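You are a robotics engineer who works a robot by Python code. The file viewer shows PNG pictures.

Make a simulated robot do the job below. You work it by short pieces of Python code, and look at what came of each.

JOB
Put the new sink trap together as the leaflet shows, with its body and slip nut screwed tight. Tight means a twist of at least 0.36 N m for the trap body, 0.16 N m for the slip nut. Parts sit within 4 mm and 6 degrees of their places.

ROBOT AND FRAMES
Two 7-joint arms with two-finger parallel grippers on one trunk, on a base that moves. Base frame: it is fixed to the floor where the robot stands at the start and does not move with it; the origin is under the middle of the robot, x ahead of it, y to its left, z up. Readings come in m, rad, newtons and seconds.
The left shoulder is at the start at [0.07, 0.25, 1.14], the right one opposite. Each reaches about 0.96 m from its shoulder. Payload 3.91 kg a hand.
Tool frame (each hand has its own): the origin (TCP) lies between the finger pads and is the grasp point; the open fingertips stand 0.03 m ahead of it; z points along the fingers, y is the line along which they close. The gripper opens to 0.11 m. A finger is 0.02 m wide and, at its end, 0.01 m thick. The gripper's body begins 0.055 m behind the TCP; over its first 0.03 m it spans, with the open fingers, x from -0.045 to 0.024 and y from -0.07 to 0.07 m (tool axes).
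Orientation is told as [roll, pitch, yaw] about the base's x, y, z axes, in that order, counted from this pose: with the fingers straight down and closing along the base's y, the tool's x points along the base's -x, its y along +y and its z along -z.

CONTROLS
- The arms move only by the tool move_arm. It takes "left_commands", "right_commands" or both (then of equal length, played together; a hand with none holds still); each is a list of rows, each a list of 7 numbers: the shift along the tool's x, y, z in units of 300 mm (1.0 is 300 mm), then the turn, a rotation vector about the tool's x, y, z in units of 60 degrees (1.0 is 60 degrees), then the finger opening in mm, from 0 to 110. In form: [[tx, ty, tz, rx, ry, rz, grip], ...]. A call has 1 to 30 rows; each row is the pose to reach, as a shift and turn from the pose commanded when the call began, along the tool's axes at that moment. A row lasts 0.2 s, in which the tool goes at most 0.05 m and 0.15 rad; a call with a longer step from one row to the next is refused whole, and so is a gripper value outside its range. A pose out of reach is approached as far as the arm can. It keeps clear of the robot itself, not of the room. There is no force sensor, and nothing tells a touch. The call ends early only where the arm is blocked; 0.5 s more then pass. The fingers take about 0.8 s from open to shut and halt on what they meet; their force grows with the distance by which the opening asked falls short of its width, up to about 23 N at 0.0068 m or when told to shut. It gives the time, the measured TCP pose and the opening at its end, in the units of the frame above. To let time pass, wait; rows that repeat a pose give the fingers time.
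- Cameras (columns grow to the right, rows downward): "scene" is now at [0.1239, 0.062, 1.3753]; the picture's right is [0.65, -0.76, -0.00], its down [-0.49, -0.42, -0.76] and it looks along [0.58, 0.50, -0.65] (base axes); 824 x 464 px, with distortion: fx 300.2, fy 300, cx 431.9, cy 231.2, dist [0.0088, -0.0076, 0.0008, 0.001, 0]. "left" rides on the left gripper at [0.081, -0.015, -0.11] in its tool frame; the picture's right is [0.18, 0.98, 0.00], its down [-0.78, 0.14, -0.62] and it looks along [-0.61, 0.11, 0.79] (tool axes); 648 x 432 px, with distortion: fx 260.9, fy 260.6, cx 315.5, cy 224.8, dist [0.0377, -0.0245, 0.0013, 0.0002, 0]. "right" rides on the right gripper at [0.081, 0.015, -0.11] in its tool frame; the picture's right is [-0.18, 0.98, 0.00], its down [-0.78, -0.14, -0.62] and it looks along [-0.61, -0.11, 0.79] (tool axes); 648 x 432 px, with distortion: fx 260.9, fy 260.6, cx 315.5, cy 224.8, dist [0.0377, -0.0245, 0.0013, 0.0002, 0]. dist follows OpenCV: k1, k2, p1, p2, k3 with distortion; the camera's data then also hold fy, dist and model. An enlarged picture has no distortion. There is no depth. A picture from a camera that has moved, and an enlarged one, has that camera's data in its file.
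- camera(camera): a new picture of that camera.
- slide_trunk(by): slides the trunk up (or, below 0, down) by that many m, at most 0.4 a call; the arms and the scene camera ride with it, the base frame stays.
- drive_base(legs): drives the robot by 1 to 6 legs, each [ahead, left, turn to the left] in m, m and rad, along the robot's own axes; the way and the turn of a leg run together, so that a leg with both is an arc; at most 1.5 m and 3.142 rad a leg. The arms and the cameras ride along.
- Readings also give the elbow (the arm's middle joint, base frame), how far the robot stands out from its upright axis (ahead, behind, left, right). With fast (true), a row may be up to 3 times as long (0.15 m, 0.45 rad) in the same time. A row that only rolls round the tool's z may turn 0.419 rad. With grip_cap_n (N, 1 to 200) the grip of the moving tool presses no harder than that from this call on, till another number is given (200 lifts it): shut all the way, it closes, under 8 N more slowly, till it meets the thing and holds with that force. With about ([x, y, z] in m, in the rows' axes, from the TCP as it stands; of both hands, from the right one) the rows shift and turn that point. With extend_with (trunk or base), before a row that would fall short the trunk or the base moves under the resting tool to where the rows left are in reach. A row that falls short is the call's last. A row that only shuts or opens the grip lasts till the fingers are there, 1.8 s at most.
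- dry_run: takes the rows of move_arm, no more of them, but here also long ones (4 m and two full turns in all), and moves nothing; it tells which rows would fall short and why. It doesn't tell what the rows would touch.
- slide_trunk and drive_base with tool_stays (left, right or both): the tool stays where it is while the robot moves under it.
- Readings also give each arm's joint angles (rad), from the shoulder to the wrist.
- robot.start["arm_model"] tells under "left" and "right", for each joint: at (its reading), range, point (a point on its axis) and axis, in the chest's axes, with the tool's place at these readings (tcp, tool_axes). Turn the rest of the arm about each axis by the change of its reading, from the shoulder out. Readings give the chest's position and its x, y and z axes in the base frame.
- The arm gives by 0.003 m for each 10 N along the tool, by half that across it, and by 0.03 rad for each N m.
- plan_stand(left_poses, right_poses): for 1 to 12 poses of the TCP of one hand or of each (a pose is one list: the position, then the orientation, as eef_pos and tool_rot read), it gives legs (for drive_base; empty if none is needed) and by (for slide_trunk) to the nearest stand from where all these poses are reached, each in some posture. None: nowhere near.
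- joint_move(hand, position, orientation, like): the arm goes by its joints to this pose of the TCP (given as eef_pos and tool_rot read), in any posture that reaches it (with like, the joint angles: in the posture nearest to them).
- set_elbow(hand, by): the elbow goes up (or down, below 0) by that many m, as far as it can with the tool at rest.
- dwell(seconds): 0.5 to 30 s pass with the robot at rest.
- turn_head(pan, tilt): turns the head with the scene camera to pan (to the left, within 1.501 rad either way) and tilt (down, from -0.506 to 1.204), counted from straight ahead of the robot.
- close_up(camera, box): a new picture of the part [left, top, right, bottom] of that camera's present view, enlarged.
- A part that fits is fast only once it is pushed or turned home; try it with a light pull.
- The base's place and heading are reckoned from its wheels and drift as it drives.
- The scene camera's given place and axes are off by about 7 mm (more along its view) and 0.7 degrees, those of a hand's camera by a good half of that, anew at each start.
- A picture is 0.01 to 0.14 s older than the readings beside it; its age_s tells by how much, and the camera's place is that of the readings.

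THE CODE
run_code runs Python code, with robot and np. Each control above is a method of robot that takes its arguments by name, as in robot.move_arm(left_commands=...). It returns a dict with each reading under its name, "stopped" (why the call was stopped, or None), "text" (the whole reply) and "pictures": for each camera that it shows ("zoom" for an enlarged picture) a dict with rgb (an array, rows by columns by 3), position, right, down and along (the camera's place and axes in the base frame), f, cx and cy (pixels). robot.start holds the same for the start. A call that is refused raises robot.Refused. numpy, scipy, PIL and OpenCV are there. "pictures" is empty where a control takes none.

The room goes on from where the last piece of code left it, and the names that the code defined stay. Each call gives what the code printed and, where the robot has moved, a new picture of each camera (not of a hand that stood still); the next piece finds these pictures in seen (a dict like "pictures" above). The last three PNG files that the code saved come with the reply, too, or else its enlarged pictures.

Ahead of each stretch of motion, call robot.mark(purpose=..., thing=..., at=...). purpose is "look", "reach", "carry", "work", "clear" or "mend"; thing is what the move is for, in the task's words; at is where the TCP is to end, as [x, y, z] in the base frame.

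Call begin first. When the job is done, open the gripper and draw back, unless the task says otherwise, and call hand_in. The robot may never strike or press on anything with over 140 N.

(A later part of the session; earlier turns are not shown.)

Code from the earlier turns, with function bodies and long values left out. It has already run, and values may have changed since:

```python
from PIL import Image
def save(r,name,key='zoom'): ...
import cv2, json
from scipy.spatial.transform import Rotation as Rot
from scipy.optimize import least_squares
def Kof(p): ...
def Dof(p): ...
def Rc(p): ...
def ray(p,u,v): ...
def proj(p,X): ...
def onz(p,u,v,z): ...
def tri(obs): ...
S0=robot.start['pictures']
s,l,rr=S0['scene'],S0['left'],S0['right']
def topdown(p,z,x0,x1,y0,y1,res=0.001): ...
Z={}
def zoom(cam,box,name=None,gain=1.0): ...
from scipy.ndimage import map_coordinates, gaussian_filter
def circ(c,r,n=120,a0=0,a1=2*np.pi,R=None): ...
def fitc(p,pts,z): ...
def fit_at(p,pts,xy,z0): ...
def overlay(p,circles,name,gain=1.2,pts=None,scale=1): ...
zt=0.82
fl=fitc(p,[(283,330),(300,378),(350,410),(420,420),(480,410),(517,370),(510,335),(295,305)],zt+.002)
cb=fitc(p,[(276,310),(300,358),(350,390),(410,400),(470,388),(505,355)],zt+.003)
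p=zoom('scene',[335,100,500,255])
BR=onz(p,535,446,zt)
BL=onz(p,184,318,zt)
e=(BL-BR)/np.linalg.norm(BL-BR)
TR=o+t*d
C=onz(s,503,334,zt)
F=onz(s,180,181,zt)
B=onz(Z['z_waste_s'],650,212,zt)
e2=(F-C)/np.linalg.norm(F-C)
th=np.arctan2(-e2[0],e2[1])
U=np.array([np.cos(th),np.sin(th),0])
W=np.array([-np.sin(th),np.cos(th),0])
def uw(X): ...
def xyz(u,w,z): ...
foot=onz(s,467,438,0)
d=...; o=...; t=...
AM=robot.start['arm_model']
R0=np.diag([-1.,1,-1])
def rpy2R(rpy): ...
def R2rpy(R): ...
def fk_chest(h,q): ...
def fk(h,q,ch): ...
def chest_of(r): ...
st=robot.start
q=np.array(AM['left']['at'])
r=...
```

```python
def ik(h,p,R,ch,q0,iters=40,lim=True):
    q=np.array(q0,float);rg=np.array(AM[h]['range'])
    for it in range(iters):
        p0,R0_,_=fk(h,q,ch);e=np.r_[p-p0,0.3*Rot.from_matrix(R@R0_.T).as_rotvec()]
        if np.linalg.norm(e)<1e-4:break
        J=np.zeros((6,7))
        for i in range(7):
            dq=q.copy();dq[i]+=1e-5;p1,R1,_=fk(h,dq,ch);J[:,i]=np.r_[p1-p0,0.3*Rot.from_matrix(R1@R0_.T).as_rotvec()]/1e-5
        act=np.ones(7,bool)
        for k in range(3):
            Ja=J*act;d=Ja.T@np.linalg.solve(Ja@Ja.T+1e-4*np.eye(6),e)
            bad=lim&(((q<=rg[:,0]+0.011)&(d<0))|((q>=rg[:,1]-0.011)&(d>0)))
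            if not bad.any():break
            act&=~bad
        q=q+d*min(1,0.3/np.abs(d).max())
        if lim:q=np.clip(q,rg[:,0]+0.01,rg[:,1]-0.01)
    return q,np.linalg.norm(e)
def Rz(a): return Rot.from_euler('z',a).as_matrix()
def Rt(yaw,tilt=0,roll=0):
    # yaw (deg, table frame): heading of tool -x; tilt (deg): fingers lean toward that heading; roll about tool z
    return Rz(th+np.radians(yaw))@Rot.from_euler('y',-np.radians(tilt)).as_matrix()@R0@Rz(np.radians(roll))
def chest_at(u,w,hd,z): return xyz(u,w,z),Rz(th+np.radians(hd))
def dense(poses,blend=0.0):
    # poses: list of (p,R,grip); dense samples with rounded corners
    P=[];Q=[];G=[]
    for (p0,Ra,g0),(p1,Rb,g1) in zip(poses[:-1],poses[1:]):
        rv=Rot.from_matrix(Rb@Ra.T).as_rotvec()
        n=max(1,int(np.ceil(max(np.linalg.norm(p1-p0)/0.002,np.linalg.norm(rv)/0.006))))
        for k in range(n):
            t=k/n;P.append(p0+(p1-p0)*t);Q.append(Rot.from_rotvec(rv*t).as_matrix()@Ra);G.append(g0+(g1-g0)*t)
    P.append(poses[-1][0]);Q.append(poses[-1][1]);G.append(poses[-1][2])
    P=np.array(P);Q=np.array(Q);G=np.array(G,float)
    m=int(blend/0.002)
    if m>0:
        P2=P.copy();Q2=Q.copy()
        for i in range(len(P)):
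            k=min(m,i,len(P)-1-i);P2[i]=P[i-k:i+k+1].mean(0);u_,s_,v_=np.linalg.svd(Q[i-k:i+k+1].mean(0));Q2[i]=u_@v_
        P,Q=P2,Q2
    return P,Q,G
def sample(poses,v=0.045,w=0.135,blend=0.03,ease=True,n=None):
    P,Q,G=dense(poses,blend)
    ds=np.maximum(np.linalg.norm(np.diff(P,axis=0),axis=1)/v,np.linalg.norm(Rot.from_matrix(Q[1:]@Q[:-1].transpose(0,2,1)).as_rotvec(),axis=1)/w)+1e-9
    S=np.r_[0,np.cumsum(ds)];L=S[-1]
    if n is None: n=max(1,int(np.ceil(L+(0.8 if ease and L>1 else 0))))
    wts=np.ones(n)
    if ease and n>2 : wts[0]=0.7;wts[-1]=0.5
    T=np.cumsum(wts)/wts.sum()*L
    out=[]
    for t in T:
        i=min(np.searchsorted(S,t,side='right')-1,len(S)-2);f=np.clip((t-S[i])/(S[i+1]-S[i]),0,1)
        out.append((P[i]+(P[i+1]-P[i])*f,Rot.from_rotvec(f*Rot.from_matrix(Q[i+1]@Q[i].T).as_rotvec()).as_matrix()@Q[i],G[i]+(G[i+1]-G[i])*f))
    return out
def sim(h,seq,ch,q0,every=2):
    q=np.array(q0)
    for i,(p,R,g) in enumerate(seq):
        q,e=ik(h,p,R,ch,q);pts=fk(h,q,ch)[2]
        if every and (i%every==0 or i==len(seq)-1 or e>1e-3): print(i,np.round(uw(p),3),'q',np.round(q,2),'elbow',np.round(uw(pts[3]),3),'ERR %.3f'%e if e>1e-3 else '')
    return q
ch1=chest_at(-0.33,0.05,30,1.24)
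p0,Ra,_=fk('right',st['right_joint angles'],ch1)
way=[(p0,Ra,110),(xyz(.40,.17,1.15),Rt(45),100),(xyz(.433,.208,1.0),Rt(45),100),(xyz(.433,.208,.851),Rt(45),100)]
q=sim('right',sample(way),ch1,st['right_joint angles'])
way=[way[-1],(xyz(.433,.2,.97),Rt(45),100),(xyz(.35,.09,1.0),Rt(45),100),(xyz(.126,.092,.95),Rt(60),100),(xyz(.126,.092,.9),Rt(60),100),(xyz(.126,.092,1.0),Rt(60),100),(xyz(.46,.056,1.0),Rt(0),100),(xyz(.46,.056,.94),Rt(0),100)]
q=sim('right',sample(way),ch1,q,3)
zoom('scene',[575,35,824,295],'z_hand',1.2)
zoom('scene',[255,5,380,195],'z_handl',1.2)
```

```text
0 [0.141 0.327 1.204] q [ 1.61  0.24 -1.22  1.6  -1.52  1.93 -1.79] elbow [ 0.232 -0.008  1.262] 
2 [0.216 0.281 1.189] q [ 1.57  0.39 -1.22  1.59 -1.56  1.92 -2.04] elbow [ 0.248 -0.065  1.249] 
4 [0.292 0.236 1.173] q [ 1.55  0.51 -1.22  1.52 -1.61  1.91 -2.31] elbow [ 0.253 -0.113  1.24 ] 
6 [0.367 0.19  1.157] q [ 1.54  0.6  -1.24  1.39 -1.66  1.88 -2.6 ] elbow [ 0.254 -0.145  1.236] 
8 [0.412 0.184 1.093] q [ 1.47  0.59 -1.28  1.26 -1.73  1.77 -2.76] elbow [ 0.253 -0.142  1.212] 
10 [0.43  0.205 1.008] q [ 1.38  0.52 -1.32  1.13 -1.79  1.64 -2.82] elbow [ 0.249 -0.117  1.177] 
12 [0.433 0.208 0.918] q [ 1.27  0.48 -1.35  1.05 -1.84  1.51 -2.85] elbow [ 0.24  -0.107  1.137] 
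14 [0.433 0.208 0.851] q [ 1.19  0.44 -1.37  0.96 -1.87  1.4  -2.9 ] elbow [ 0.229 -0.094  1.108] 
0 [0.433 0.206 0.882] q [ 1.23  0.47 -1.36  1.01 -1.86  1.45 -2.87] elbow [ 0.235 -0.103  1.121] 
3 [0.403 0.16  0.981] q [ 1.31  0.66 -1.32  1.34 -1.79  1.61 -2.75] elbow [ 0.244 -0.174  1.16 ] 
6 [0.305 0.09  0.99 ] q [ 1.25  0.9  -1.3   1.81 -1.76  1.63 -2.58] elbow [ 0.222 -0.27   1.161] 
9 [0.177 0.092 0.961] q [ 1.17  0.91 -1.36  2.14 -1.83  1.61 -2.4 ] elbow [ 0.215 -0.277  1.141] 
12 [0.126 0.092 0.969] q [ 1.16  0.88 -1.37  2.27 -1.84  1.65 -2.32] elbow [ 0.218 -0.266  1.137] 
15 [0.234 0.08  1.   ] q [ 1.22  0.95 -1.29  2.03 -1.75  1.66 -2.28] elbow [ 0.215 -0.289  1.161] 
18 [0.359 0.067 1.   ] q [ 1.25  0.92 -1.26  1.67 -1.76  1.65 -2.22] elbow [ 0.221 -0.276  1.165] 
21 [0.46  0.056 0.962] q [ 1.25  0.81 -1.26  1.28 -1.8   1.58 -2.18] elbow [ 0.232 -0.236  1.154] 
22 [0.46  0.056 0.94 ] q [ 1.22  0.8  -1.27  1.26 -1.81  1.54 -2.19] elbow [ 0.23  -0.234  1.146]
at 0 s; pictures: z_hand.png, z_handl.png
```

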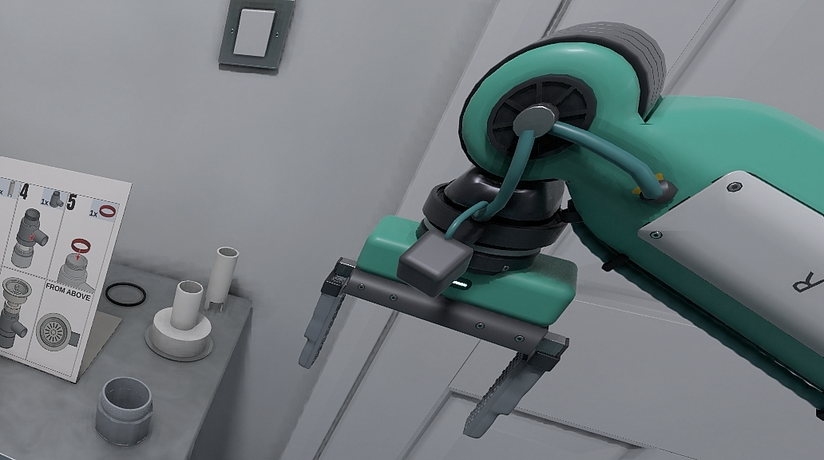

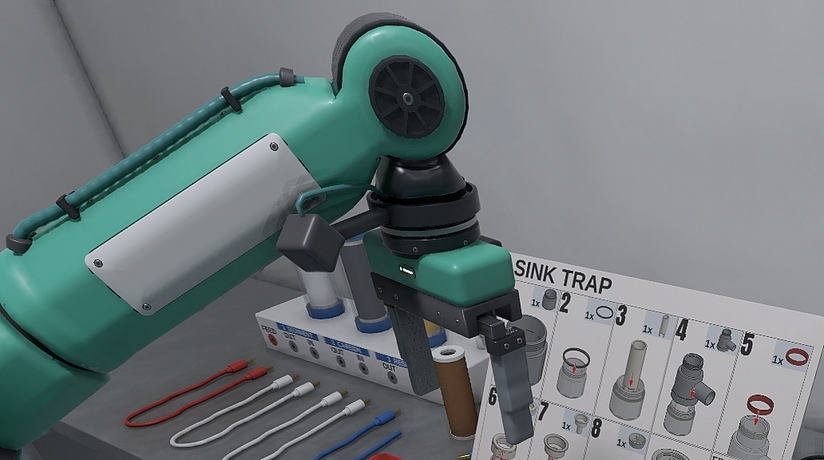

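```python
print('chest edge',onz(s,315,338,1.23),onz(s,445,462,1.23))
def arc(D,t): 
    k=1 if abs(t)<1e-6 else (t/2)/np.sin(t/2)
    v=(Rz(-t/2)@np.array([D[0],D[1],0]))*k; return [float(v[0]),float(v[1]),float(t)]
def leg_to(X,hd,r):
    x,y,h=r['robot x, y, heading'];return arc(Rz(-h)@np.array([X[0]-x,X[1]-y,0]),hd-h)
leg=leg_to(xyz(-0.305,-0.04,0),th+np.radians(35),st);print(leg)
robot.mark(purpose='reach',thing='O-ring',at=[0.858,0.4525,0.851])
r=robot.slide_trunk(by=0.1)
r=robot.drive_base(legs=[leg]);print(r['text'])
r=robot.turn_head(pan=-0.3,tilt=0.85);print(r['text'])
ST=r
```

```text
chest edge [0.1482 0.164  1.23  ] [0.1513 0.0789 1.23  ]
[0.1966789080962049, -0.0014174576016752624, 0.7886860599779146]
clock: 4.5
left_eef_pos: [0.0779, 0.7204, 1.2205]
left_tool_rot: [-0.002, 0.001, 0.807]
left_grip_width: 0.1101
left_joint angles: [0.052, 1.581, 0.436, 1.983, 1.791, -2.009, 0.463]
left_elbow: [-0.2316, 0.5866, 1.2531]
right_eef_pos: [0.5246, 0.4858, 1.2054]
right_tool_rot: [-0.001, 0.002, 0.807]
right_grip_width: 0.1101
right_joint angles: [1.625, 0.187, -1.218, 1.595, -1.506, 1.93, -1.712]
right_elbow: [0.7231, 0.1995, 1.263]
trunk travel left (down, up): [-0.673, 0.267]
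robot x, y, heading: [0.1772, 0.0756, 0.806]
stands out: [0.583, 0.29, 0.721, 0.377]
chest position: [0.1784, 0.077, 1.238]
chest axes: [[0.6907, 0.7232, -0.0026], [-0.7232, 0.6907, -0.0015], [0.0007, 0.0029, 1.0]]
head pan, tilt: [0.707, 0.698]
clock: 6.2
left_eef_pos: [0.0772, 0.7223, 1.2206]
left_tool_rot: [-0.002, 0.002, 0.807]
left_grip_width: 0.1101
left_joint angles: [0.051, 1.583, 0.436, 1.981, 1.791, -2.007, 0.463]
left_elbow: [-0.2295, 0.5881, 1.2523]
right_eef_pos: [0.5256, 0.4874, 1.2046]
right_tool_rot: [-0.001, 0.002, 0.807]
right_grip_width: 0.1101
right_joint angles: [1.625, 0.187, -1.22, 1.593, -1.506, 1.93, -1.714]
right_elbow: [0.7231, 0.1995, 1.263]
trunk travel left (down, up): [-0.673, 0.267]
robot x, y, heading: [0.1772, 0.0756, 0.806]
stands out: [0.584, 0.29, 0.721, 0.376]
chest position: [0.1799, 0.078, 1.2367]
chest axes: [[0.6912, 0.7227, -0.0033], [-0.7227, 0.6912, -0.0019], [0.0009, 0.0037, 1.0]]
head pan, tilt: [-0.3, 0.85]
at 6 s; pictures: scene, right, left
```

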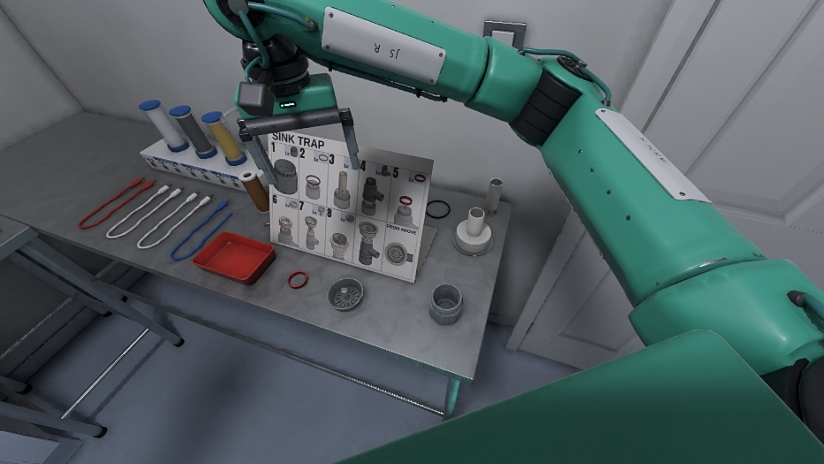

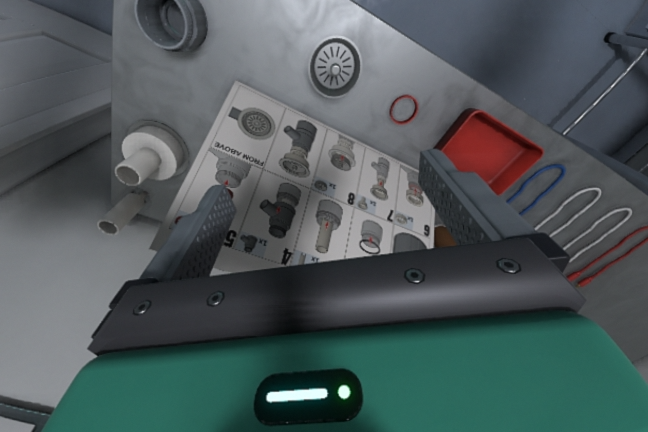

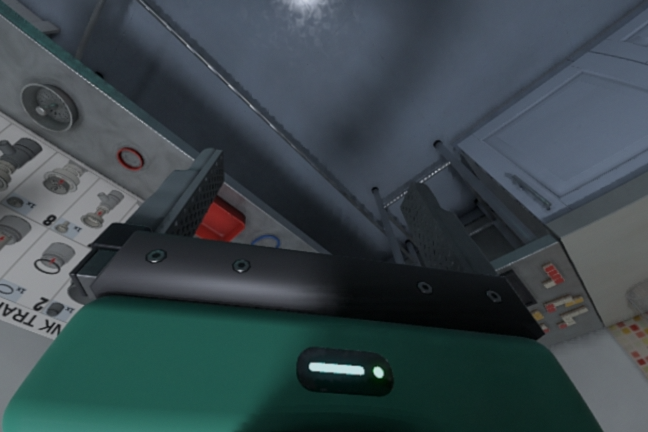

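```python
S1=dict(seen)
zoom('scene',[262,200,352,262],'z1_l678',1.2)
zoom('scene',[415,170,520,262],'z1_parts',1.2)
zoom('scene',[280,255,480,335],'z1_front',1.3)
```

```text
at 6 s; pictures: z1_l678.png, z1_parts.png, z1_front.png
```

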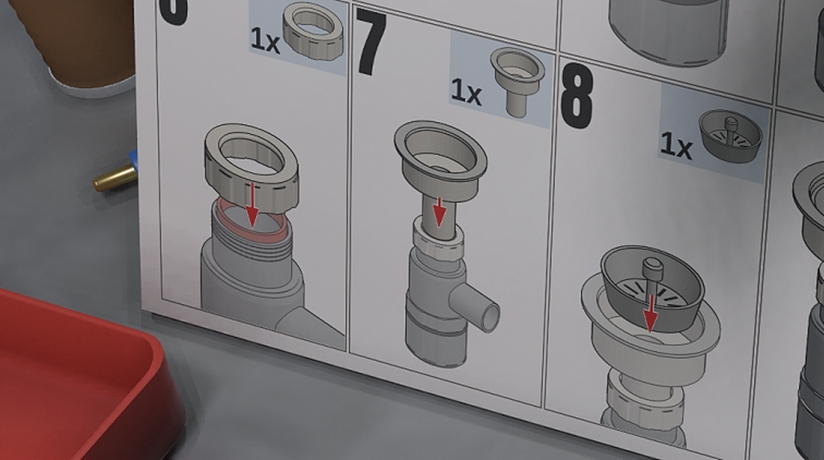

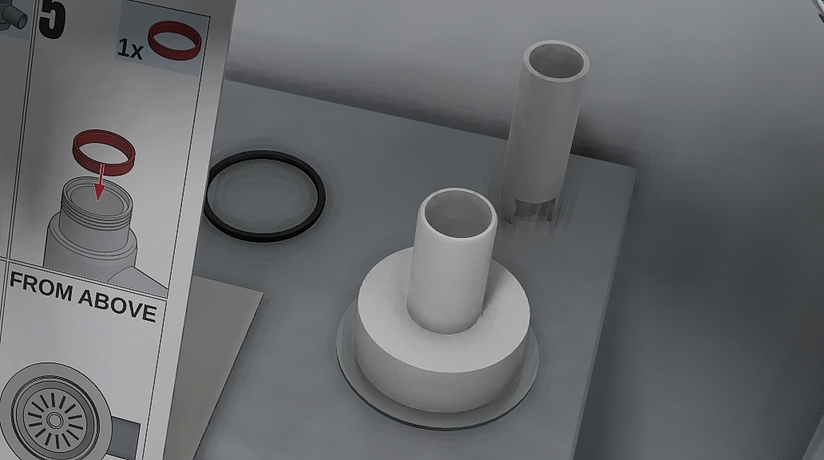

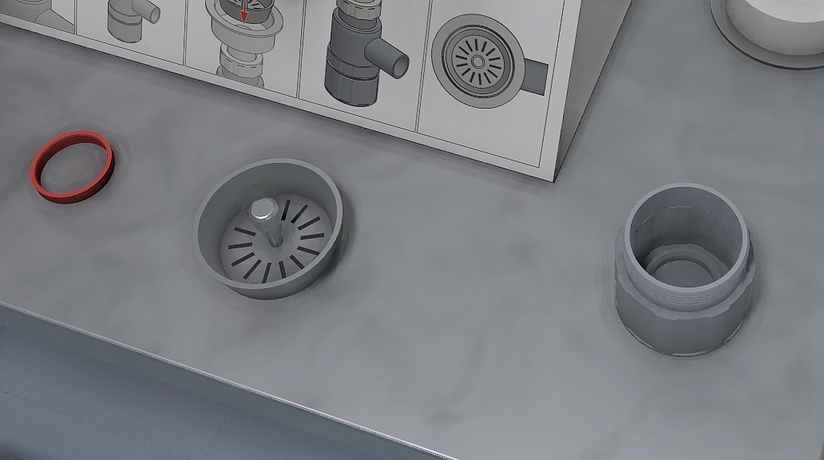

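```python
zoom('right',[85,110,215,245],'z1_rparts',1.2)
zoom('right',[295,25,430,130],'z1_rfront',1.3)
zoom('scene',[265,125,440,240],'z1_top',1.2)
```

```text
at 6 s; pictures: z1_rparts.png, z1_rfront.png, z1_top.png
```

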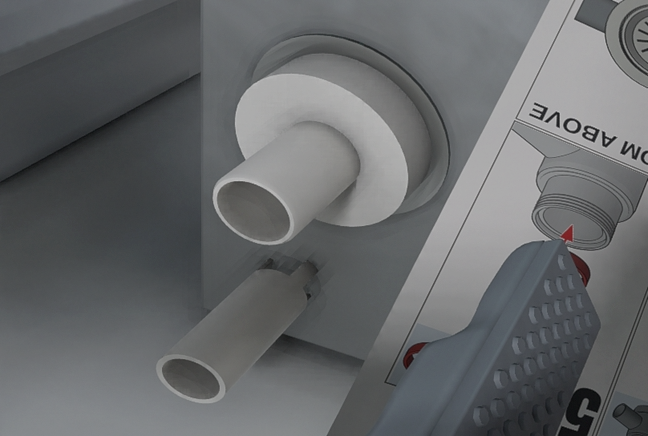

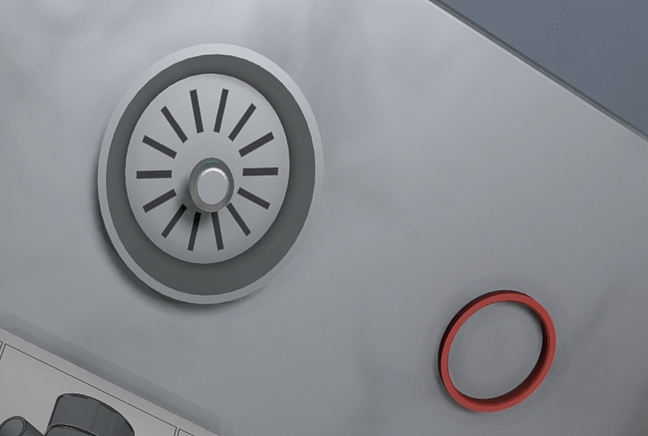

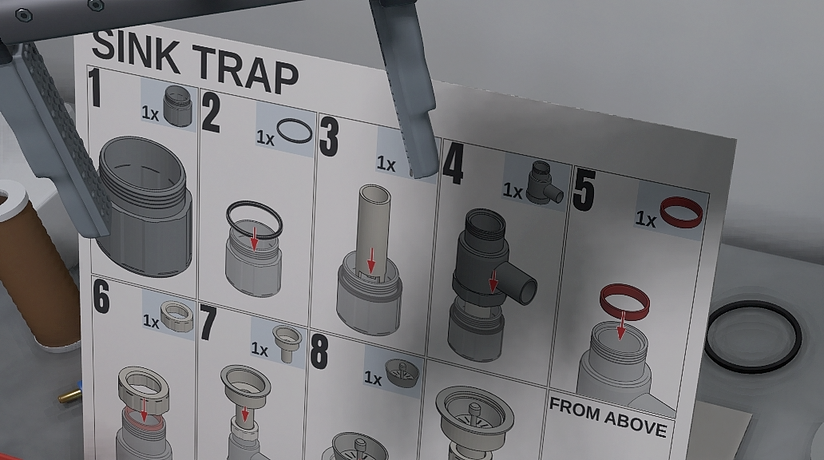

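```python
def edges(p,c,r,arcs=((0,360),),win=5,pol=0,n_per=60,R=None,sig=0.8,thr=2.0,chan=None):
    # subpixel edge points near circle; arcs in degrees about the world z (0 = +x); pol +1: brighter outside
    g=p['rgb'].astype(float); g=g.mean(2) if chan is None else g@np.array(chan,float)
    g=gaussian_filter(g,sig);out=[]
    for a0,a1 in arcs:
        n=max(3,int(n_per*(a1-a0)/360));a=(np.radians(a0),np.radians(a1))
        P=proj(p,circ(c,r,n,*a,R=R));Po=proj(p,circ(c,r+1e-4,n,*a,R=R));T=proj(p,circ(c,r,n,a[0]+1e-3,a[1]+1e-3,R=R))-P
        N=np.c_[T[:,1],-T[:,0]];N/=np.linalg.norm(N,axis=1)[:,None];N*=np.sign(((Po-P)*N).sum(1))[:,None]
        s_=np.arange(-win-1,win+1.01,0.25)
        for q,nn in zip(P,N):
            L=q+s_[:,None]*nn
            if L.min()<1 or L[:,0].max()>g.shape[1]-2 or L[:,1].max()>g.shape[0]-2: continue
            tt=np.array([-nn[1],nn[0]])
            v=np.mean([map_coordinates(g,[(L+k*tt)[:,1],(L+k*tt)[:,0]],order=1) for k in(-1,0,1)],0)
            d=(v[8:]-v[:-8])/2;ss=s_[4:-4];d=np.abs(d) if pol==0 else d*pol
            i=d.argmax()
            if d[i]<thr or i==0 or i==len(d)-1: continue
            j=slice(max(0,i-4),i+5);w=np.clip(d[j]-0.7*d[i],0,None)
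            out.append(q+nn*(w*ss[j]).sum()/w.sum())
    return np.array(out).reshape(-1,2)
def rfit(p,pts,z):
    pts=np.array(pts,float)
    for k in range(4):
        c=fitc(p,pts,z);P=np.array([onz(p,u,v,z) for u,v in pts]);e=np.abs(np.linalg.norm(P[:,:2]-c[:2],axis=1)-c[3])
        pts=pts[e<=max(2.5*1.48*np.median(e),3e-5)]
    return fitc(p,pts,z),pts
def refine(p,pts,z,pol=0,arcs=((0,360),),wins=(5,2.5),**kw):
    c=fitc(p,pts,z) if np.ndim(pts)==2 else np.array(pts)
    for w in wins:
        c,e=rfit(p,edges(p,c[:3],c[3],arcs,w,pol,**kw),z)
    return c,e
OBS=[]  # (picture, camera, group, circle name, points)
def addobs(p,cam,grp,name,pts,z,pol=0,**kw):
    c,e=refine(p,pts,z,pol,**kw);OBS.append((p,cam,grp,name,e));print(grp,name,c,len(e));return c
p=Z['z1_parts']
addobs(p,'scene','s1','tube_top',[(523,57),(555,40),(589,63),(560,83)],.94,-1,wins=(3,2))
addobs(p,'scene','s1','tail_in',[(425,213),(457,192),(492,216),(459,237)],.925,1,wins=(3,2))
addobs(p,'scene','s1','bowl',[(358,303),(390,255),(500,265),(530,318),(448,373)],.856,-1)
addobs(p,'scene','s1','oring_o',[(204,200),(262,150),(325,198),(265,242)],.8225,1)
addobs(p,'scene','s1','oring_i',[(211,200),(262,159),(317,198),(265,233)],.8225,-1,wins=(3,2))
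p=Z['z1_front']
addobs(p,'scene','s1','cup_top_in',[(631,232),(682,186),(743,240),(690,287)],.886,1,wins=(3,2))
addobs(p,'scene','s1','str_in',[(200,235),(275,163),(337,208),(260,284)],.848,1,wins=(3,2))
p=Z['z1_rparts']
addobs(p,'right','r1','tube_top',[(156,368),(180,354),(225,388),(205,403)],.94,-1,wins=(3,2))
addobs(p,'right','r1','tail_in',[(218,197),(243,181),(290,222),(265,241)],.925,1,wins=(3,2))
addobs(p,'right','r1','bowl',[(235,122),(285,73),(370,108),(408,185),(360,226)],.856,-1)
p=Z['z1_rfront']
addobs(p,'right','r1','str_in',[(107,185),(220,54),(314,160),(205,295)],.848,1,wins=(3,2))
p=Z['z1_top'];o,d=ray(p,736,139);BR1=onz(Z['z1_front'],555,181,zt);t=((BR1-o)@W)/(d@W);print(uw(BR1),uw(o+t*d))
print('back corner',uw(onz(Z['z1_parts'],636,167,zt)),uw(onz(Z['z1_rparts'],204,307,zt)))
```

```text
s1 tube_top [0.9219 0.3091 0.94   0.0175 0.0001] 60
s1 tail_in [0.8043 0.3132 0.925  0.0168 0.0001] 60
s1 bowl [0.8035 0.3127 0.856  0.0456 0.0001] 50
s1 oring_o [0.8603 0.4533 0.8225 0.039  0.0004] 52
s1 oring_i [0.8602 0.4527 0.8225 0.0324 0.0005] 57
s1 cup_top_in [0.5801 0.281  0.886  0.0292 0.    ] 60
s1 str_in [0.4941 0.4965 0.848  0.038  0.0001] 59
r1 tube_top [0.9226 0.3094 0.94   0.0177 0.    ] 57
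r1 tail_in [0.8029 0.3086 0.925  0.017  0.    ] 60
r1 bowl [0.8013 0.3092 0.856  0.0463 0.    ] 42
r1 str_in [0.489  0.4982 0.848  0.0386 0.    ] 59
[0.1735 0.1826 0.82  ] [0.3152 0.1826 1.0864]
back corner [ 0.5345 -0.002   0.82  ] [ 0.5325 -0.0036  0.82  ]
at 6 s; pictures: none, as the robot has not moved
```

```python
CMD={}
def anchor(r,hs=('left','right'),g=None):
    for h in hs:
        CMD[h]=(np.array(r[h+'_eef_pos']),rpy2R(r[h+'_tool_rot']),CMD[h][2] if h in CMD else 110.)
anchor(ST)
def rows_of(h,seq):
    p0,Ra,_=CMD[h]
    return [[*map(float,Ra.T@(p-p0)/0.3),*map(float,Rot.from_matrix(Ra.T@R).as_rotvec()/np.radians(60)),float(np.clip(g,0,110))] for p,R,g in seq]
def meas(h): return np.array(ST[h+'_eef_pos']),rpy2R(ST[h+'_tool_rot'])
def report(h):
    p,R=meas(h);pc,Rc_,g=CMD[h]
    print(h,'t',ST['clock'],'xyz',p,'uw',uw(p),'err mm',np.round((p-pc)*1e3,1),'rot mrad',np.round(Rot.from_matrix(R@Rc_.T).as_rotvec()*1e3,1),'grip',ST[h+'_grip_width'],'\n   q',ST[h+'_joint angles'],'elbow',uw(ST[h+'_elbow']))
def play(seqs,**kw):
    global ST
    n=max(len(s_) for s_ in seqs.values())
    seqs={h:list(s_)+[s_[-1]]*(n-len(s_)) for h,s_ in seqs.items()}
    for i in range(0,n,30):
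        r=robot.move_arm(**{h+'_commands':rows_of(h,s_[i:i+30]) for h,s_ in seqs.items()},**kw);ST=r
        for h,s_ in seqs.items(): CMD[h]=s_[i:i+30][-1]
        if r['stopped']:
            print('STOPPED',r['stopped']);print(r['text']);break
    for h in seqs: report(h)
    return r
def path(h,way,**kw):
    ps=[CMD[h]]
    for w_ in way:
        p,R,g=(list(w_)+[None,None])[:3] if isinstance(w_,tuple) else (w_,None,None)
        ps.append((ps[-1][0] if p is None else np.array(p,float),ps[-1][1] if R is None else R,ps[-1][2] if g is None else g))
    return sample(ps,**kw)
def check(h,seq,every=3):
    q=sim(h,seq,chest_of(ST),ST[h+'_joint angles'],every)
    print(len(seq),'rows;',robot.dry_run(**{h+'_commands':rows_of(h,seq[:30])})['text']);return q
def go(h,way,cap=None,**kw):
    return play({h:path(h,way,**kw)},**({} if cap is None else {'grip_cap_n':cap}))
def grip(h,g,cap=None,n=1):
    return play({h:[(CMD[h][0],CMD[h][1],g)]*n},**({} if cap is None else {'grip_cap_n':cap}))
OR=np.array([.8595,.4525,zt])
seq=path('right',[(xyz(.40,.195,1.175),Rt(48),102),([OR[0],OR[1],1.11],Rt(48),100)],blend=0.04)
check('right',seq)
robot.mark(purpose='reach',thing='O-ring',at=[OR[0],OR[1],0.851])
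r=play({'right':seq})
```

```text
0 [0.139 0.293 1.202] q [ 1.62  0.23 -1.22  1.57 -1.52  1.93 -1.8 ] elbow [ 0.26  -0.031  1.261] 
3 [0.253 0.25  1.19 ] q [ 1.59  0.4  -1.22  1.49 -1.58  1.93 -2.15] elbow [ 0.285 -0.096  1.252] 
6 [0.367 0.207 1.178] q [ 1.59  0.51 -1.24  1.31 -1.64  1.9  -2.54] elbow [ 0.293 -0.136  1.25 ] 
9 [0.434 0.208 1.11 ] q [ 1.52  0.48 -1.29  1.1  -1.73  1.78 -2.76] elbow [ 0.292 -0.126  1.226] 
10 rows; every row is in reach
right t 9.3 xyz [0.8579 0.453  1.113 ] uw [0.4327 0.2087 1.113 ] err mm [-1.6  0.5  3. ] rot mrad [ 3.7 -3.5  3.4] grip 0.1 
   q [1.625, 0.513, -1.487, 1.134, -1.58, 1.682, -2.737] elbow [ 0.2962 -0.1387  1.2592]
at 9 s; pictures: scene, right
```

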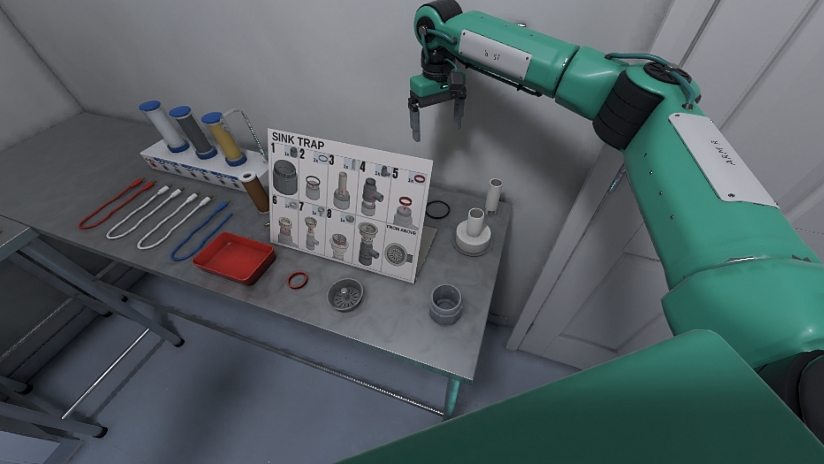

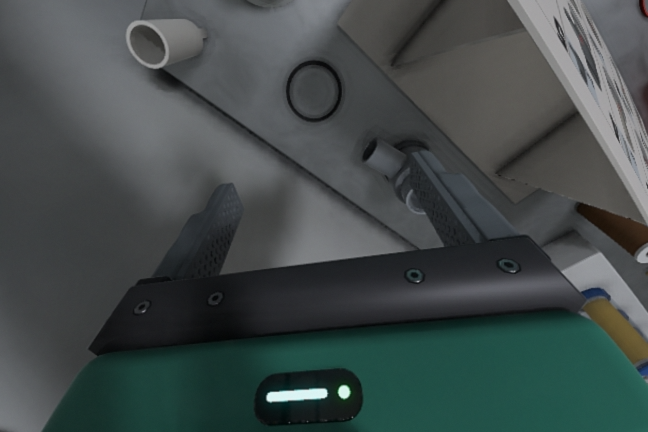

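```python
zoom('right',[350,125,470,225],'z2_body',1.6)
zoom('right',[260,50,370,130],'z2_oring',1.5)
zoom('right',[115,10,225,85],'z2_tube',1.3)
```

```text
at 9 s; pictures: z2_body.png, z2_oring.png, z2_tube.png
```

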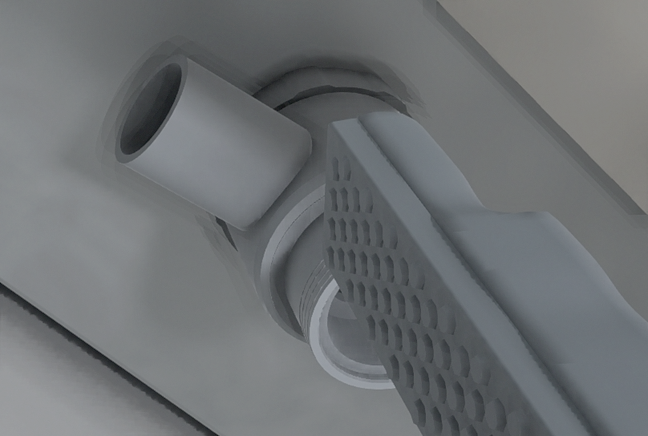

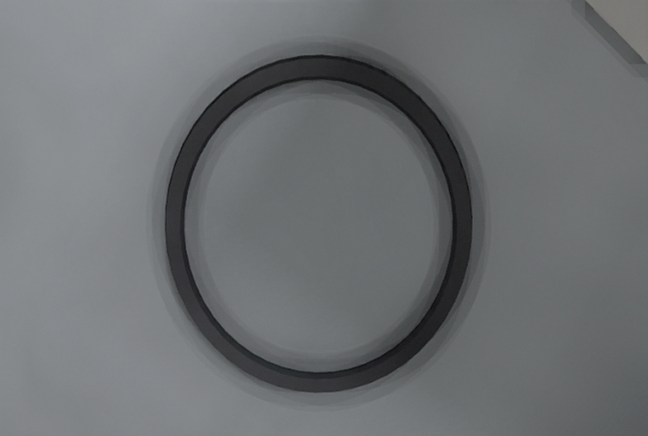

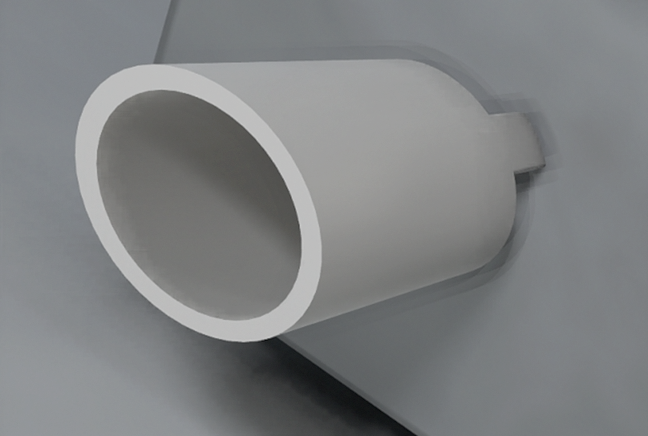

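```python
p=Z['z2_oring']
addobs(p,'right','r2','oring_o',[(165,230),(320,55),(472,225),(320,392)],.8225,1)
addobs(p,'right','r2','oring_i',[(185,230),(320,79),(452,225),(320,372)],.8225,-1,wins=(3,2))
p=Z['z2_tube']
addobs(p,'right','r2','tube_top',[(75,150),(150,64),(280,135),(322,255),(245,342)],.94,-1)
p=Z['z2_body']
for z in(.92,.93,.94,.95):
    c=fitc(p,[(330,279),(309,330),(320,365),(350,385),(390,389)],z);print('body top',c,uw(c[:3]))
print('body base',fitc(p,[(255,92),(290,72),(330,66),(375,75),(410,105),(208,222)],.82))
zoom('right',[190,170,260,250],'z2_f1',1.8)
zoom('right',[395,135,465,215],'z2_f2',1.8)
POSE={'r2':meas('right')}
r=go('right',[([OR[0],OR[1],0.93],Rt(48),94)])
zoom('right',[225,70,425,230],'z3_oring',1.6)
```

```text
r2 oring_o [0.8592 0.4512 0.8225 0.0387 0.    ] 57
r2 oring_i [0.8591 0.4511 0.8225 0.0336 0.0001] 60
r2 tube_top [0.9269 0.308  0.94   0.0177 0.    ] 57
body top [0.816  0.6338 0.92   0.0285 0.    ] [0.4246 0.3942 0.92  ]
body top [0.8156 0.6258 0.93   0.0275 0.    ] [0.4227 0.3863 0.93  ]
body top [0.8152 0.6177 0.94   0.0266 0.    ] [0.4208 0.3785 0.94  ]
body top [0.8148 0.6097 0.95   0.0256 0.    ] [0.4189 0.3707 0.95  ]
body base [0.8171 0.6318 0.82   0.0406 0.0002]
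right t 10.9 xyz [0.858  0.4508 0.9353] uw [0.4324 0.2066 0.9353] err mm [-1.5 -1.7  5.3] rot mrad [1.9 1.2 3.4] grip 0.094 
   q [1.395, 0.497, -1.55, 1.096, -1.677, 1.438, -2.754] elbow [ 0.2889 -0.136   1.1763]
at 11 s; pictures: scene, right, z2_f1.png, z2_f2.png, z3_oring.png
```

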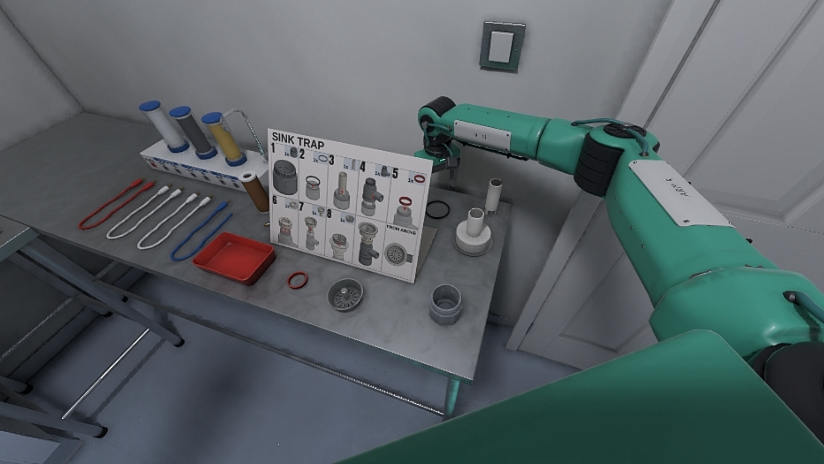

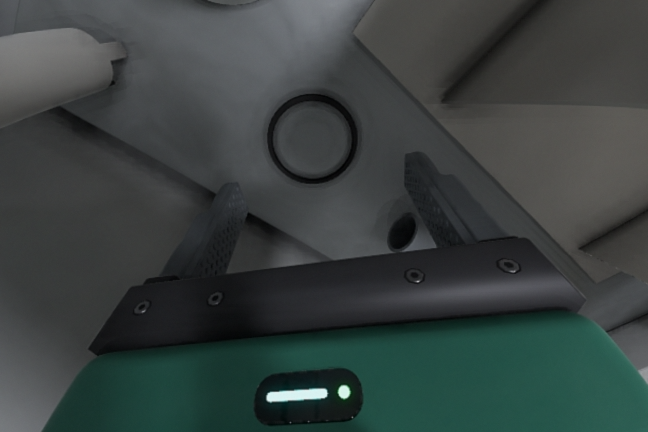

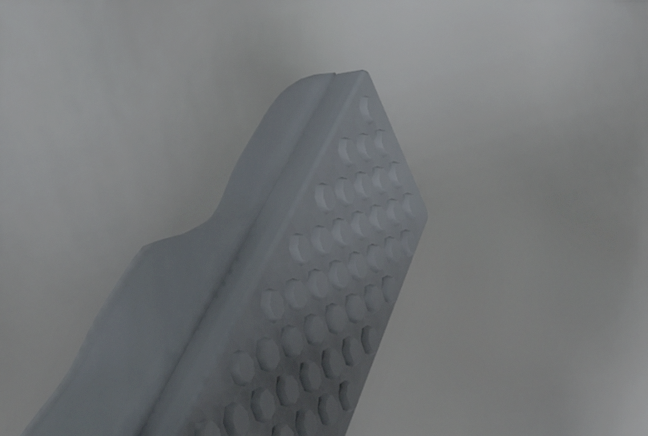

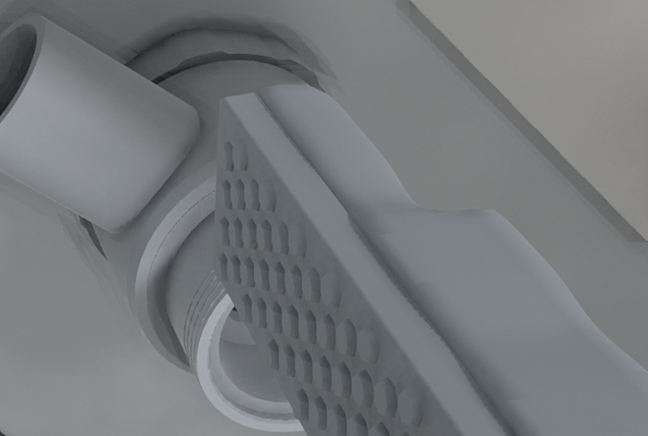

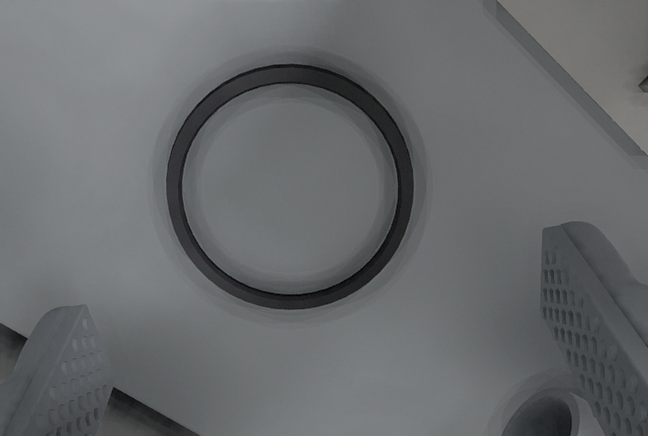

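```python
r=robot.camera(camera='right');print(r['text'][:400])
p=Z['z3_oring']
addobs(p,'right','r3','oring_o',[(167,190),(292,64),(413,185),(292,309)],.8225,1)
addobs(p,'right','r3','oring_i',[(182,190),(292,83),(398,185),(292,294)],.8225,-1,wins=(3,2))
POSE['r3']=meas('right')
def mount(p,pose):
    t,R=pose;return R.T@(np.array(p['position'])-t),R.T@Rc(p)
for nm,g in(('z2_f1','r2'),('z3_oring','r3')):
    m=mount(Z[nm],POSE[g]);print(m[0],Rot.from_matrix(m[1]).as_rotvec())
m=mount(S0['right'],(np.array(st['right_eef_pos']),rpy2R(st['right_tool_rot'])));print(m[0],Rot.from_matrix(m[1]).as_rotvec())
def toolpt(p,pose,u,v,axis,val):
    o,d=ray(p,u,v);t,R=pose;o=R.T@(o-t);d=R.T@d;return o+d*(val-o[axis])/d[axis]
for nm,px,y in(('z2_f1',(364,70),-.05),('z2_f1',(428,216),-.05),('z2_f2',(222,98),.05),('z2_f2',(216,272),.05)):
    print(nm,toolpt(Z[nm],POSE['r2'],*px,1,y),toolpt(Z[nm],POSE['r2'],*px,2,.03))
```

```text
taken
r3 oring_o [0.8594 0.4523 0.8225 0.0391 0.0001] 60
r3 oring_i [0.859  0.452  0.8225 0.0338 0.0001] 60
[ 0.0804  0.0146 -0.1082] [-0.4819 -0.5774  1.679 ]
[ 0.08    0.0166 -0.109 ] [-0.483  -0.5753  1.6794]
[ 0.0821  0.0164 -0.1097] [-0.4852 -0.5777  1.6783]
z2_f1 [ 0.0117 -0.05    0.0355] [ 0.0143 -0.0475  0.03  ]
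z2_f1 [-0.0091 -0.05    0.036 ] [-0.0054 -0.0473  0.03  ]
z2_f2 [0.0239 0.05   0.0099] [0.0143 0.056  0.03  ]
z2_f2 [0.0069 0.05   0.0094] [-0.006   0.0562  0.03  ]
at 11 s; pictures: none, as the robot has not moved
```

```python
def avgR(Rs): u_,s_,v_=np.linalg.svd(np.mean(Rs,0));return u_@v_
ms=[mount(Z['z2_f1'],POSE['r2'])[1],mount(Z['z3_oring'],POSE['r3'])[1],mount(S0['right'],(np.array(st['right_eef_pos']),rpy2R(st['right_tool_rot'])))[1]]
MR=avgR(ms);print(MR.T)
Mx=np.diag([1,-1,1.]);ML=Mx@MR@np.diag([-1,1,1.]);print(ML.T, mount(S0['left'],(np.array(st['left_eef_pos']),rpy2R(st['left_tool_rot'])))[1].T)
MOUNT={'right':(np.array([.081,.015,-.11]),MR),'left':(np.array([.081,-.015,-.11]),ML)}
def ndirs(p,pts):
    n=cv2.undistortPoints(np.array(pts,float).reshape(-1,1,2),Kof(p),Dof(p)).reshape(-1,2);d=np.c_[n,np.ones(len(n))];return d/np.linalg.norm(d,axis=1)[:,None]
FING=[] # (camera, dir in camera, opening, sx, sy)
def addf(cam,p,px,g,sx,sy): FING.append((cam,ndirs(p,[px])[0],g,sx,sy))
addf('right',Z['z2_f1'],(364,70),.1,1,-1);addf('right',Z['z2_f1'],(428,216),.1,-1,-1);addf('right',Z['z2_f2'],(222,98),.1,1,1);addf('right',Z['z2_f2'],(216,272),.1,-1,1)
# stand 0 observations
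addobs(Z['z_cup_s'],'scene','s0','cup_top_in',[(318,160),(400,99),(515,180),(430,236),(355,216)],.886,1,wins=(3,2))
addobs(Z['z_cup_r'],'right','r0','cup_top_in',[(244,335),(330,190),(445,140),(518,205),(440,340),(315,401)],.886,1,wins=(5,2))
p=Z['z_waste_s']
addobs(p,'scene','s0','bowl',[(314,278),(340,322),(430,350),(490,335),(511,303),(480,260),(378,236),(335,248)],.856,-1)
addobs(p,'scene','s0','tube_top',[(530,42),(565,29),(606,52),(575,66),(545,59)],.94,-1,wins=(3,2))
addobs(p,'scene','s0','tail_in',[(402,163),(440,147),(479,171),(445,187)],.925,1,wins=(3,2))
STAND={'s0':0,'r0':0,'l0':0}
CAL={c:np.zeros(6) for c in('scene','right','left')};CIRC={};GN={}
def BA(obs=None,verbose=True,fw=0.0101,ref=1):
    obs=OBS if obs is None else obs
    cams=['scene','right','left'];grs=sorted({o[2] for o in obs});cs=sorted({o[3] for o in obs});sts=sorted({STAND.get(g,1) for g in grs}-{ref})
    D=[ndirs(o[0],o[4][::2]) for o in obs]
    x0=np.r_[np.concatenate([CAL[c] for c in cams]),np.zeros(6*len(grs)),np.zeros(3*len(sts)),np.concatenate([CIRC[c] for c in cs])]
    def un(x):
        i=18;cal=dict(zip(cams,x[:18].reshape(3,6)));gn=dict(zip(grs,x[i:i+6*len(grs)].reshape(-1,6)));i+=6*len(grs)
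        so=dict(zip(sts,x[i:i+3*len(sts)].reshape(-1,3)));i+=3*len(sts);return cal,gn,so,dict(zip(cs,x[i:].reshape(-1,4)))
    Rcs=[Rc(o[0]) for o in obs]
    def res(x,detail=False):
        cal,gn,so,ci=un(x);out=[];cR={c:Rot.from_rotvec(cal[c][3:]).as_matrix() for c in cams}
        for (p,cam,g,nm,_),d,R in zip(obs,D,Rcs):
            o=np.array(p['position'])+R@cal[cam][:3]+gn[g][:3];R=Rot.from_rotvec(gn[g][3:]).as_matrix()@R@cR[cam]
            k=STAND.get(g,1)
            if k in so: Q=Rz(so[k][2]);c0=np.array([.6,.35,0]);o=Q@(o-c0)+c0+[so[k][0],so[k][1],0];R=Q@R
            dd=d@R.T;c=ci[nm];t=(c[2]-o[2])/dd[:,2];P=o+dd*t[:,None]
            e=(np.linalg.norm(P[:,:2]-c[:2],axis=1)-c[3])/t
            out.append(e/(0.0012 if nm.startswith('oring') else 0.0006))
            if detail: print(g,nm,'rms mm %.2f'%(np.sqrt(np.mean((e*t)**2))*1e3))
        for cam,d,g,sx,sy in FING:
            t,R=MOUNT[cam];o=t+R@cal[cam][:3];v=np.array([sx*fw,sy*g/2,.03])-o;e=np.cross(R@cR[cam]@d,v);out.append(e/0.0003)
            if detail: print('finger',np.round(e*1e3,2))
        for c in cams: k=1 if c=='scene' else .6;out.append(cal[c]/(k*np.array([.005,.005,.008,.008,.008,.008])))
        for g in grs: out.append(gn[g]/np.array([.0008]*3+[.0012]*3))
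        for k in sts: out.append(so[k]/np.array([.01,.01,.02]))
        return np.concatenate(out)
    sol=least_squares(res,x0,x_scale=1e-3,loss='soft_l1')
    cal,gn,so,ci=un(sol.x);CAL.update(cal);CIRC.update(ci);GN.update(gn)
    if verbose:
        res(sol.x,True)
        for c in cams:print(c,cal[c])
        print(so)
        cov=np.sqrt(np.diag(np.linalg.pinv(sol.jac.T@sol.jac)));sd=un(cov)
        for c in cs:print(c,ci[c],'+-',np.round(sd[3][c]*1e3,1))
        print('sd right',sd[0]['right'],'left',sd[0]['left'])
CIRC.update(tube_top=[.922,.309,.94,.0176],tail_in=[.803,.311,.925,.017],bowl=[.803,.311,.856,.0456],oring_o=[.859,.452,.8225,.0385],oring_i=[.859,.452,.8225,.0335],cup_top_in=[.58,.281,.886,.029],str_in=[.492,.497,.848,.038])
OBS=[o for o in OBS if not(o[2]=='s1' and o[3].startswith('oring'))]
BA()
def cor(p,cam,grp=None):
    q=dict(p);R=Rc(p);c=CAL[cam];q['position']=np.array(p['position'])+R@c[:3];R=R@Rot.from_rotvec(c[3:]).as_matrix()
    if grp in GN: q['position']=q['position']+GN[grp][:3];R=Rot.from_rotvec(GN[grp][3:]).as_matrix()@R
    q['right'],q['down'],q['along']=R.T;return q
```

```text
[[-0.1784  0.984  -0.0012]
 [-0.7754 -0.1414 -0.6154]
 [-0.6057 -0.1088  0.7882]]
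[[ 0.1784  0.984   0.0012]
 [-0.7754  0.1414 -0.6154]
 [-0.6057  0.1088  0.7882]] [[ 0.178   0.984  -0.0016]
 [-0.775   0.1392 -0.6165]
 [-0.6064  0.111   0.7874]]
s0 cup_top_in [0.5788 0.2824 0.886  0.0291 0.0001] 60
r0 cup_top_in [0.5767 0.2913 0.886  0.0299 0.0001] 60
s0 bowl [0.8025 0.3143 0.856  0.0456 0.0002] 49
s0 tube_top [0.9162 0.3086 0.94   0.0175 0.0001] 60
s0 tail_in [0.8034 0.315  0.925  0.0167 0.0001] 60
s1 tube_top rms mm 0.04
s1 tail_in rms mm 0.04
s1 bowl rms mm 0.06
s1 cup_top_in rms mm 0.04
s1 str_in rms mm 0.05
r1 tube_top rms mm 0.03
r1 tail_in rms mm 0.04
r1 bowl rms mm 0.04
r1 str_in rms mm 0.02
r2 oring_o rms mm 0.05
r2 oring_i rms mm 0.10
r2 tube_top rms mm 0.02
r3 oring_o rms mm 0.14
r3 oring_i rms mm 0.12
s0 cup_top_in rms mm 0.03
r0 cup_top_in rms mm 0.04
s0 bowl rms mm 0.07
s0 tube_top rms mm 0.06
s0 tail_in rms mm 0.09
finger [-0.13  0.35  0.1 ]
finger [ 0.06 -0.54 -0.2 ]
finger [ 0.    0.25 -0.07]
finger [ 0.18 -0.22  0.18]
scene [ 0.0017  0.0015 -0.001   0.004   0.0001  0.0041]
right [-0.0036  0.0022  0.0099 -0.0021 -0.0012 -0.002 ]
left [-0.  0. -0. -0.  0.  0.]
{0: array([ 0.0006, -0.0011, -0.0003])}
bowl [0.8079 0.3126 0.8543 0.0459] +- [0.9 0.8 1.6 0.2]
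cup_top_in [0.5831 0.2812 0.8838 0.0294] +- [0.8 1.  1.7 0.1]
oring_i [0.8673 0.4542 0.8191 0.0334] +- [1.  0.9 2.4 0.3]
oring_o [0.8671 0.454  0.8211 0.0383] +- [1.  0.9 2.4 0.3]
str_in [0.4983 0.4999 0.8436 0.0384] +- [0.9 1.1 2.8 0.2]
tail_in [0.808  0.3126 0.9243 0.0168] +- [0.9 0.7 1.4 0.1]
tube_top [0.9366 0.3105 0.931  0.0179] +- [1.2 0.8 1.4 0.1]
sd right [0.0004 0.0004 0.0005 0.002  0.0021 0.0021] left [0.003  0.003  0.0048 0.0048 0.0048 0.0048]
at 11 s; pictures: none, as the robot has not moved
```

```python
_F=FING[:];FING.clear();_c=dict(CAL),dict(CIRC);BA(verbose=False);print('no fingers',CAL['right'],CIRC['oring_o'])
FING+=_F;BA(verbose=False)
p=cor(Z['z3_oring'],'right');c=fitc(p,OBS[12][4],.8205);print(OBS[12][2:4],c)
def rel(h,target,R=None):
    # command that should bring the measured TCP to target
    return CMD[h][0]+(np.array(target)-meas(h)[0])
r=go('right',[(rel('right',[.866,.454,.864]),None,92)],v=0.035)
POSE['r4']=meas('right')
zoom('right',[205,105,435,275],'z4_oring',1.6)
```

```text
no fingers [-0.0013  0.0018  0.0075 -0.0019 -0.0011 -0.0025] [0.8641 0.4544 0.8228 0.0383]
('r3', 'oring_o') [0.8667 0.4547 0.8205 0.0384 0.0001]
right t 12.2 xyz [0.867  0.4541 0.8608] uw [0.4418 0.2082 0.8608] err mm [-0.5 -1.6  2.1] rot mrad [-1.4 -0.3  3.4] grip 0.0927 
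   q [1.304, 0.438, -1.571, 0.958, -1.709, 1.335, -2.822] elbow [ 0.2761 -0.1164  1.1412]
at 12 s; pictures: scene, right, z4_oring.png
```

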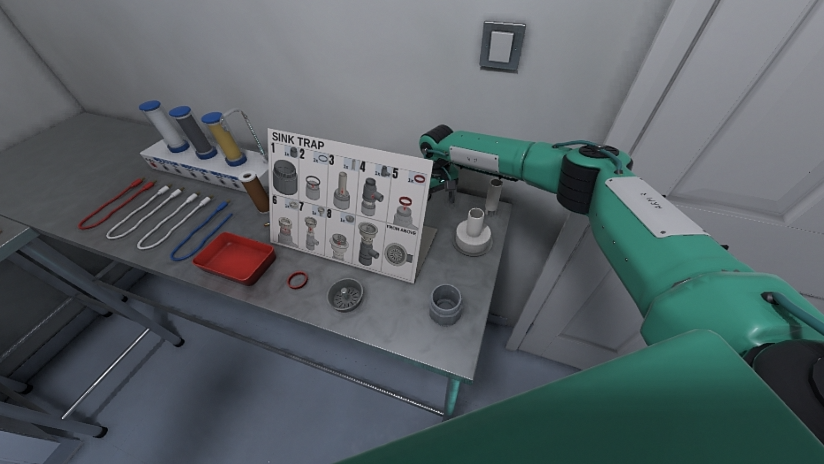

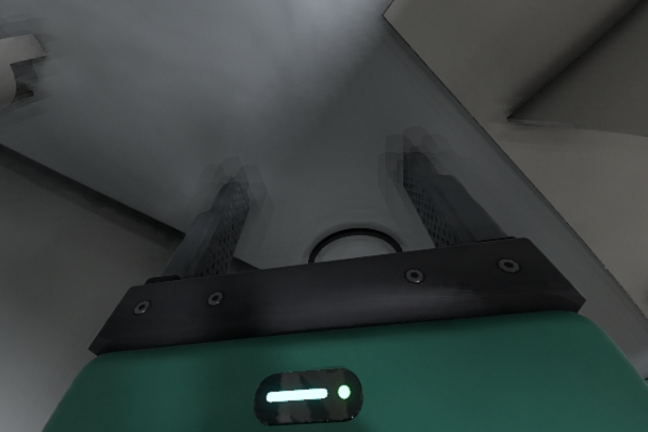

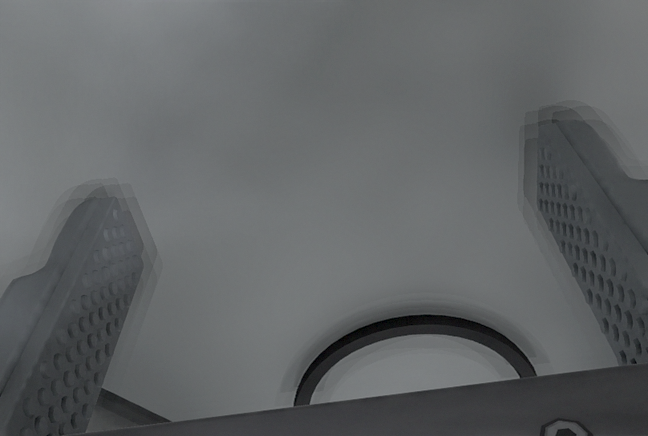

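```python
p=cor(Z['z4_oring'],'right')
c=fitc(p,[(295,405),(330,350),(425,315),(500,338),(537,376)],.8205);print(c,uw(c[:3]))
print(r['text'])
r=robot.camera(camera='right');Image.fromarray((255*(r['pictures']['right']['rgb']/255.)**(1/1.6)).astype('u1')).save('a.png')
zoom('scene',[400,115,530,260],'z4_scene',1.4)
zoom('right',[290,205,420,285],'z4_b',1.8)
```

```text
[0.8969 0.5346 0.8205 0.0376 0.0006] [0.486  0.2819 0.8205]
clock: 12.2
left_eef_pos: [0.0774, 0.7223, 1.2207]
left_tool_rot: [-0.002, 0.002, 0.807]
left_grip_width: 0.1101
left_joint angles: [0.052, 1.574, 0.436, 1.983, 1.784, -2.012, 0.461]
left_elbow: [-0.2281, 0.5874, 1.2527]
right_eef_pos: [0.867, 0.4541, 0.8608]
right_tool_rot: [-0.001, 0.001, 1.025]
right_grip_width: 0.0927
right_joint angles: [1.304, 0.438, -1.571, 0.958, -1.709, 1.335, -2.822]
right_elbow: [0.7634, 0.1047, 1.1412]
right joints allow a turn about the tool's z of: [5.76, -0.175]
trunk travel left (down, up): [-0.673, 0.267]
robot x, y, heading: [0.1772, 0.0756, 0.806]
stands out: [0.804, 0.29, 0.72, 0.471]
chest position: [0.1811, 0.0779, 1.2388]
chest axes: [[0.6912, 0.7227, -0.0036], [-0.7227, 0.6912, -0.0011], [0.0017, 0.0033, 1.0]]
head pan, tilt: [-0.3, 0.85]
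at 12 s; pictures: a.png, z4_scene.png, z4_b.png
```

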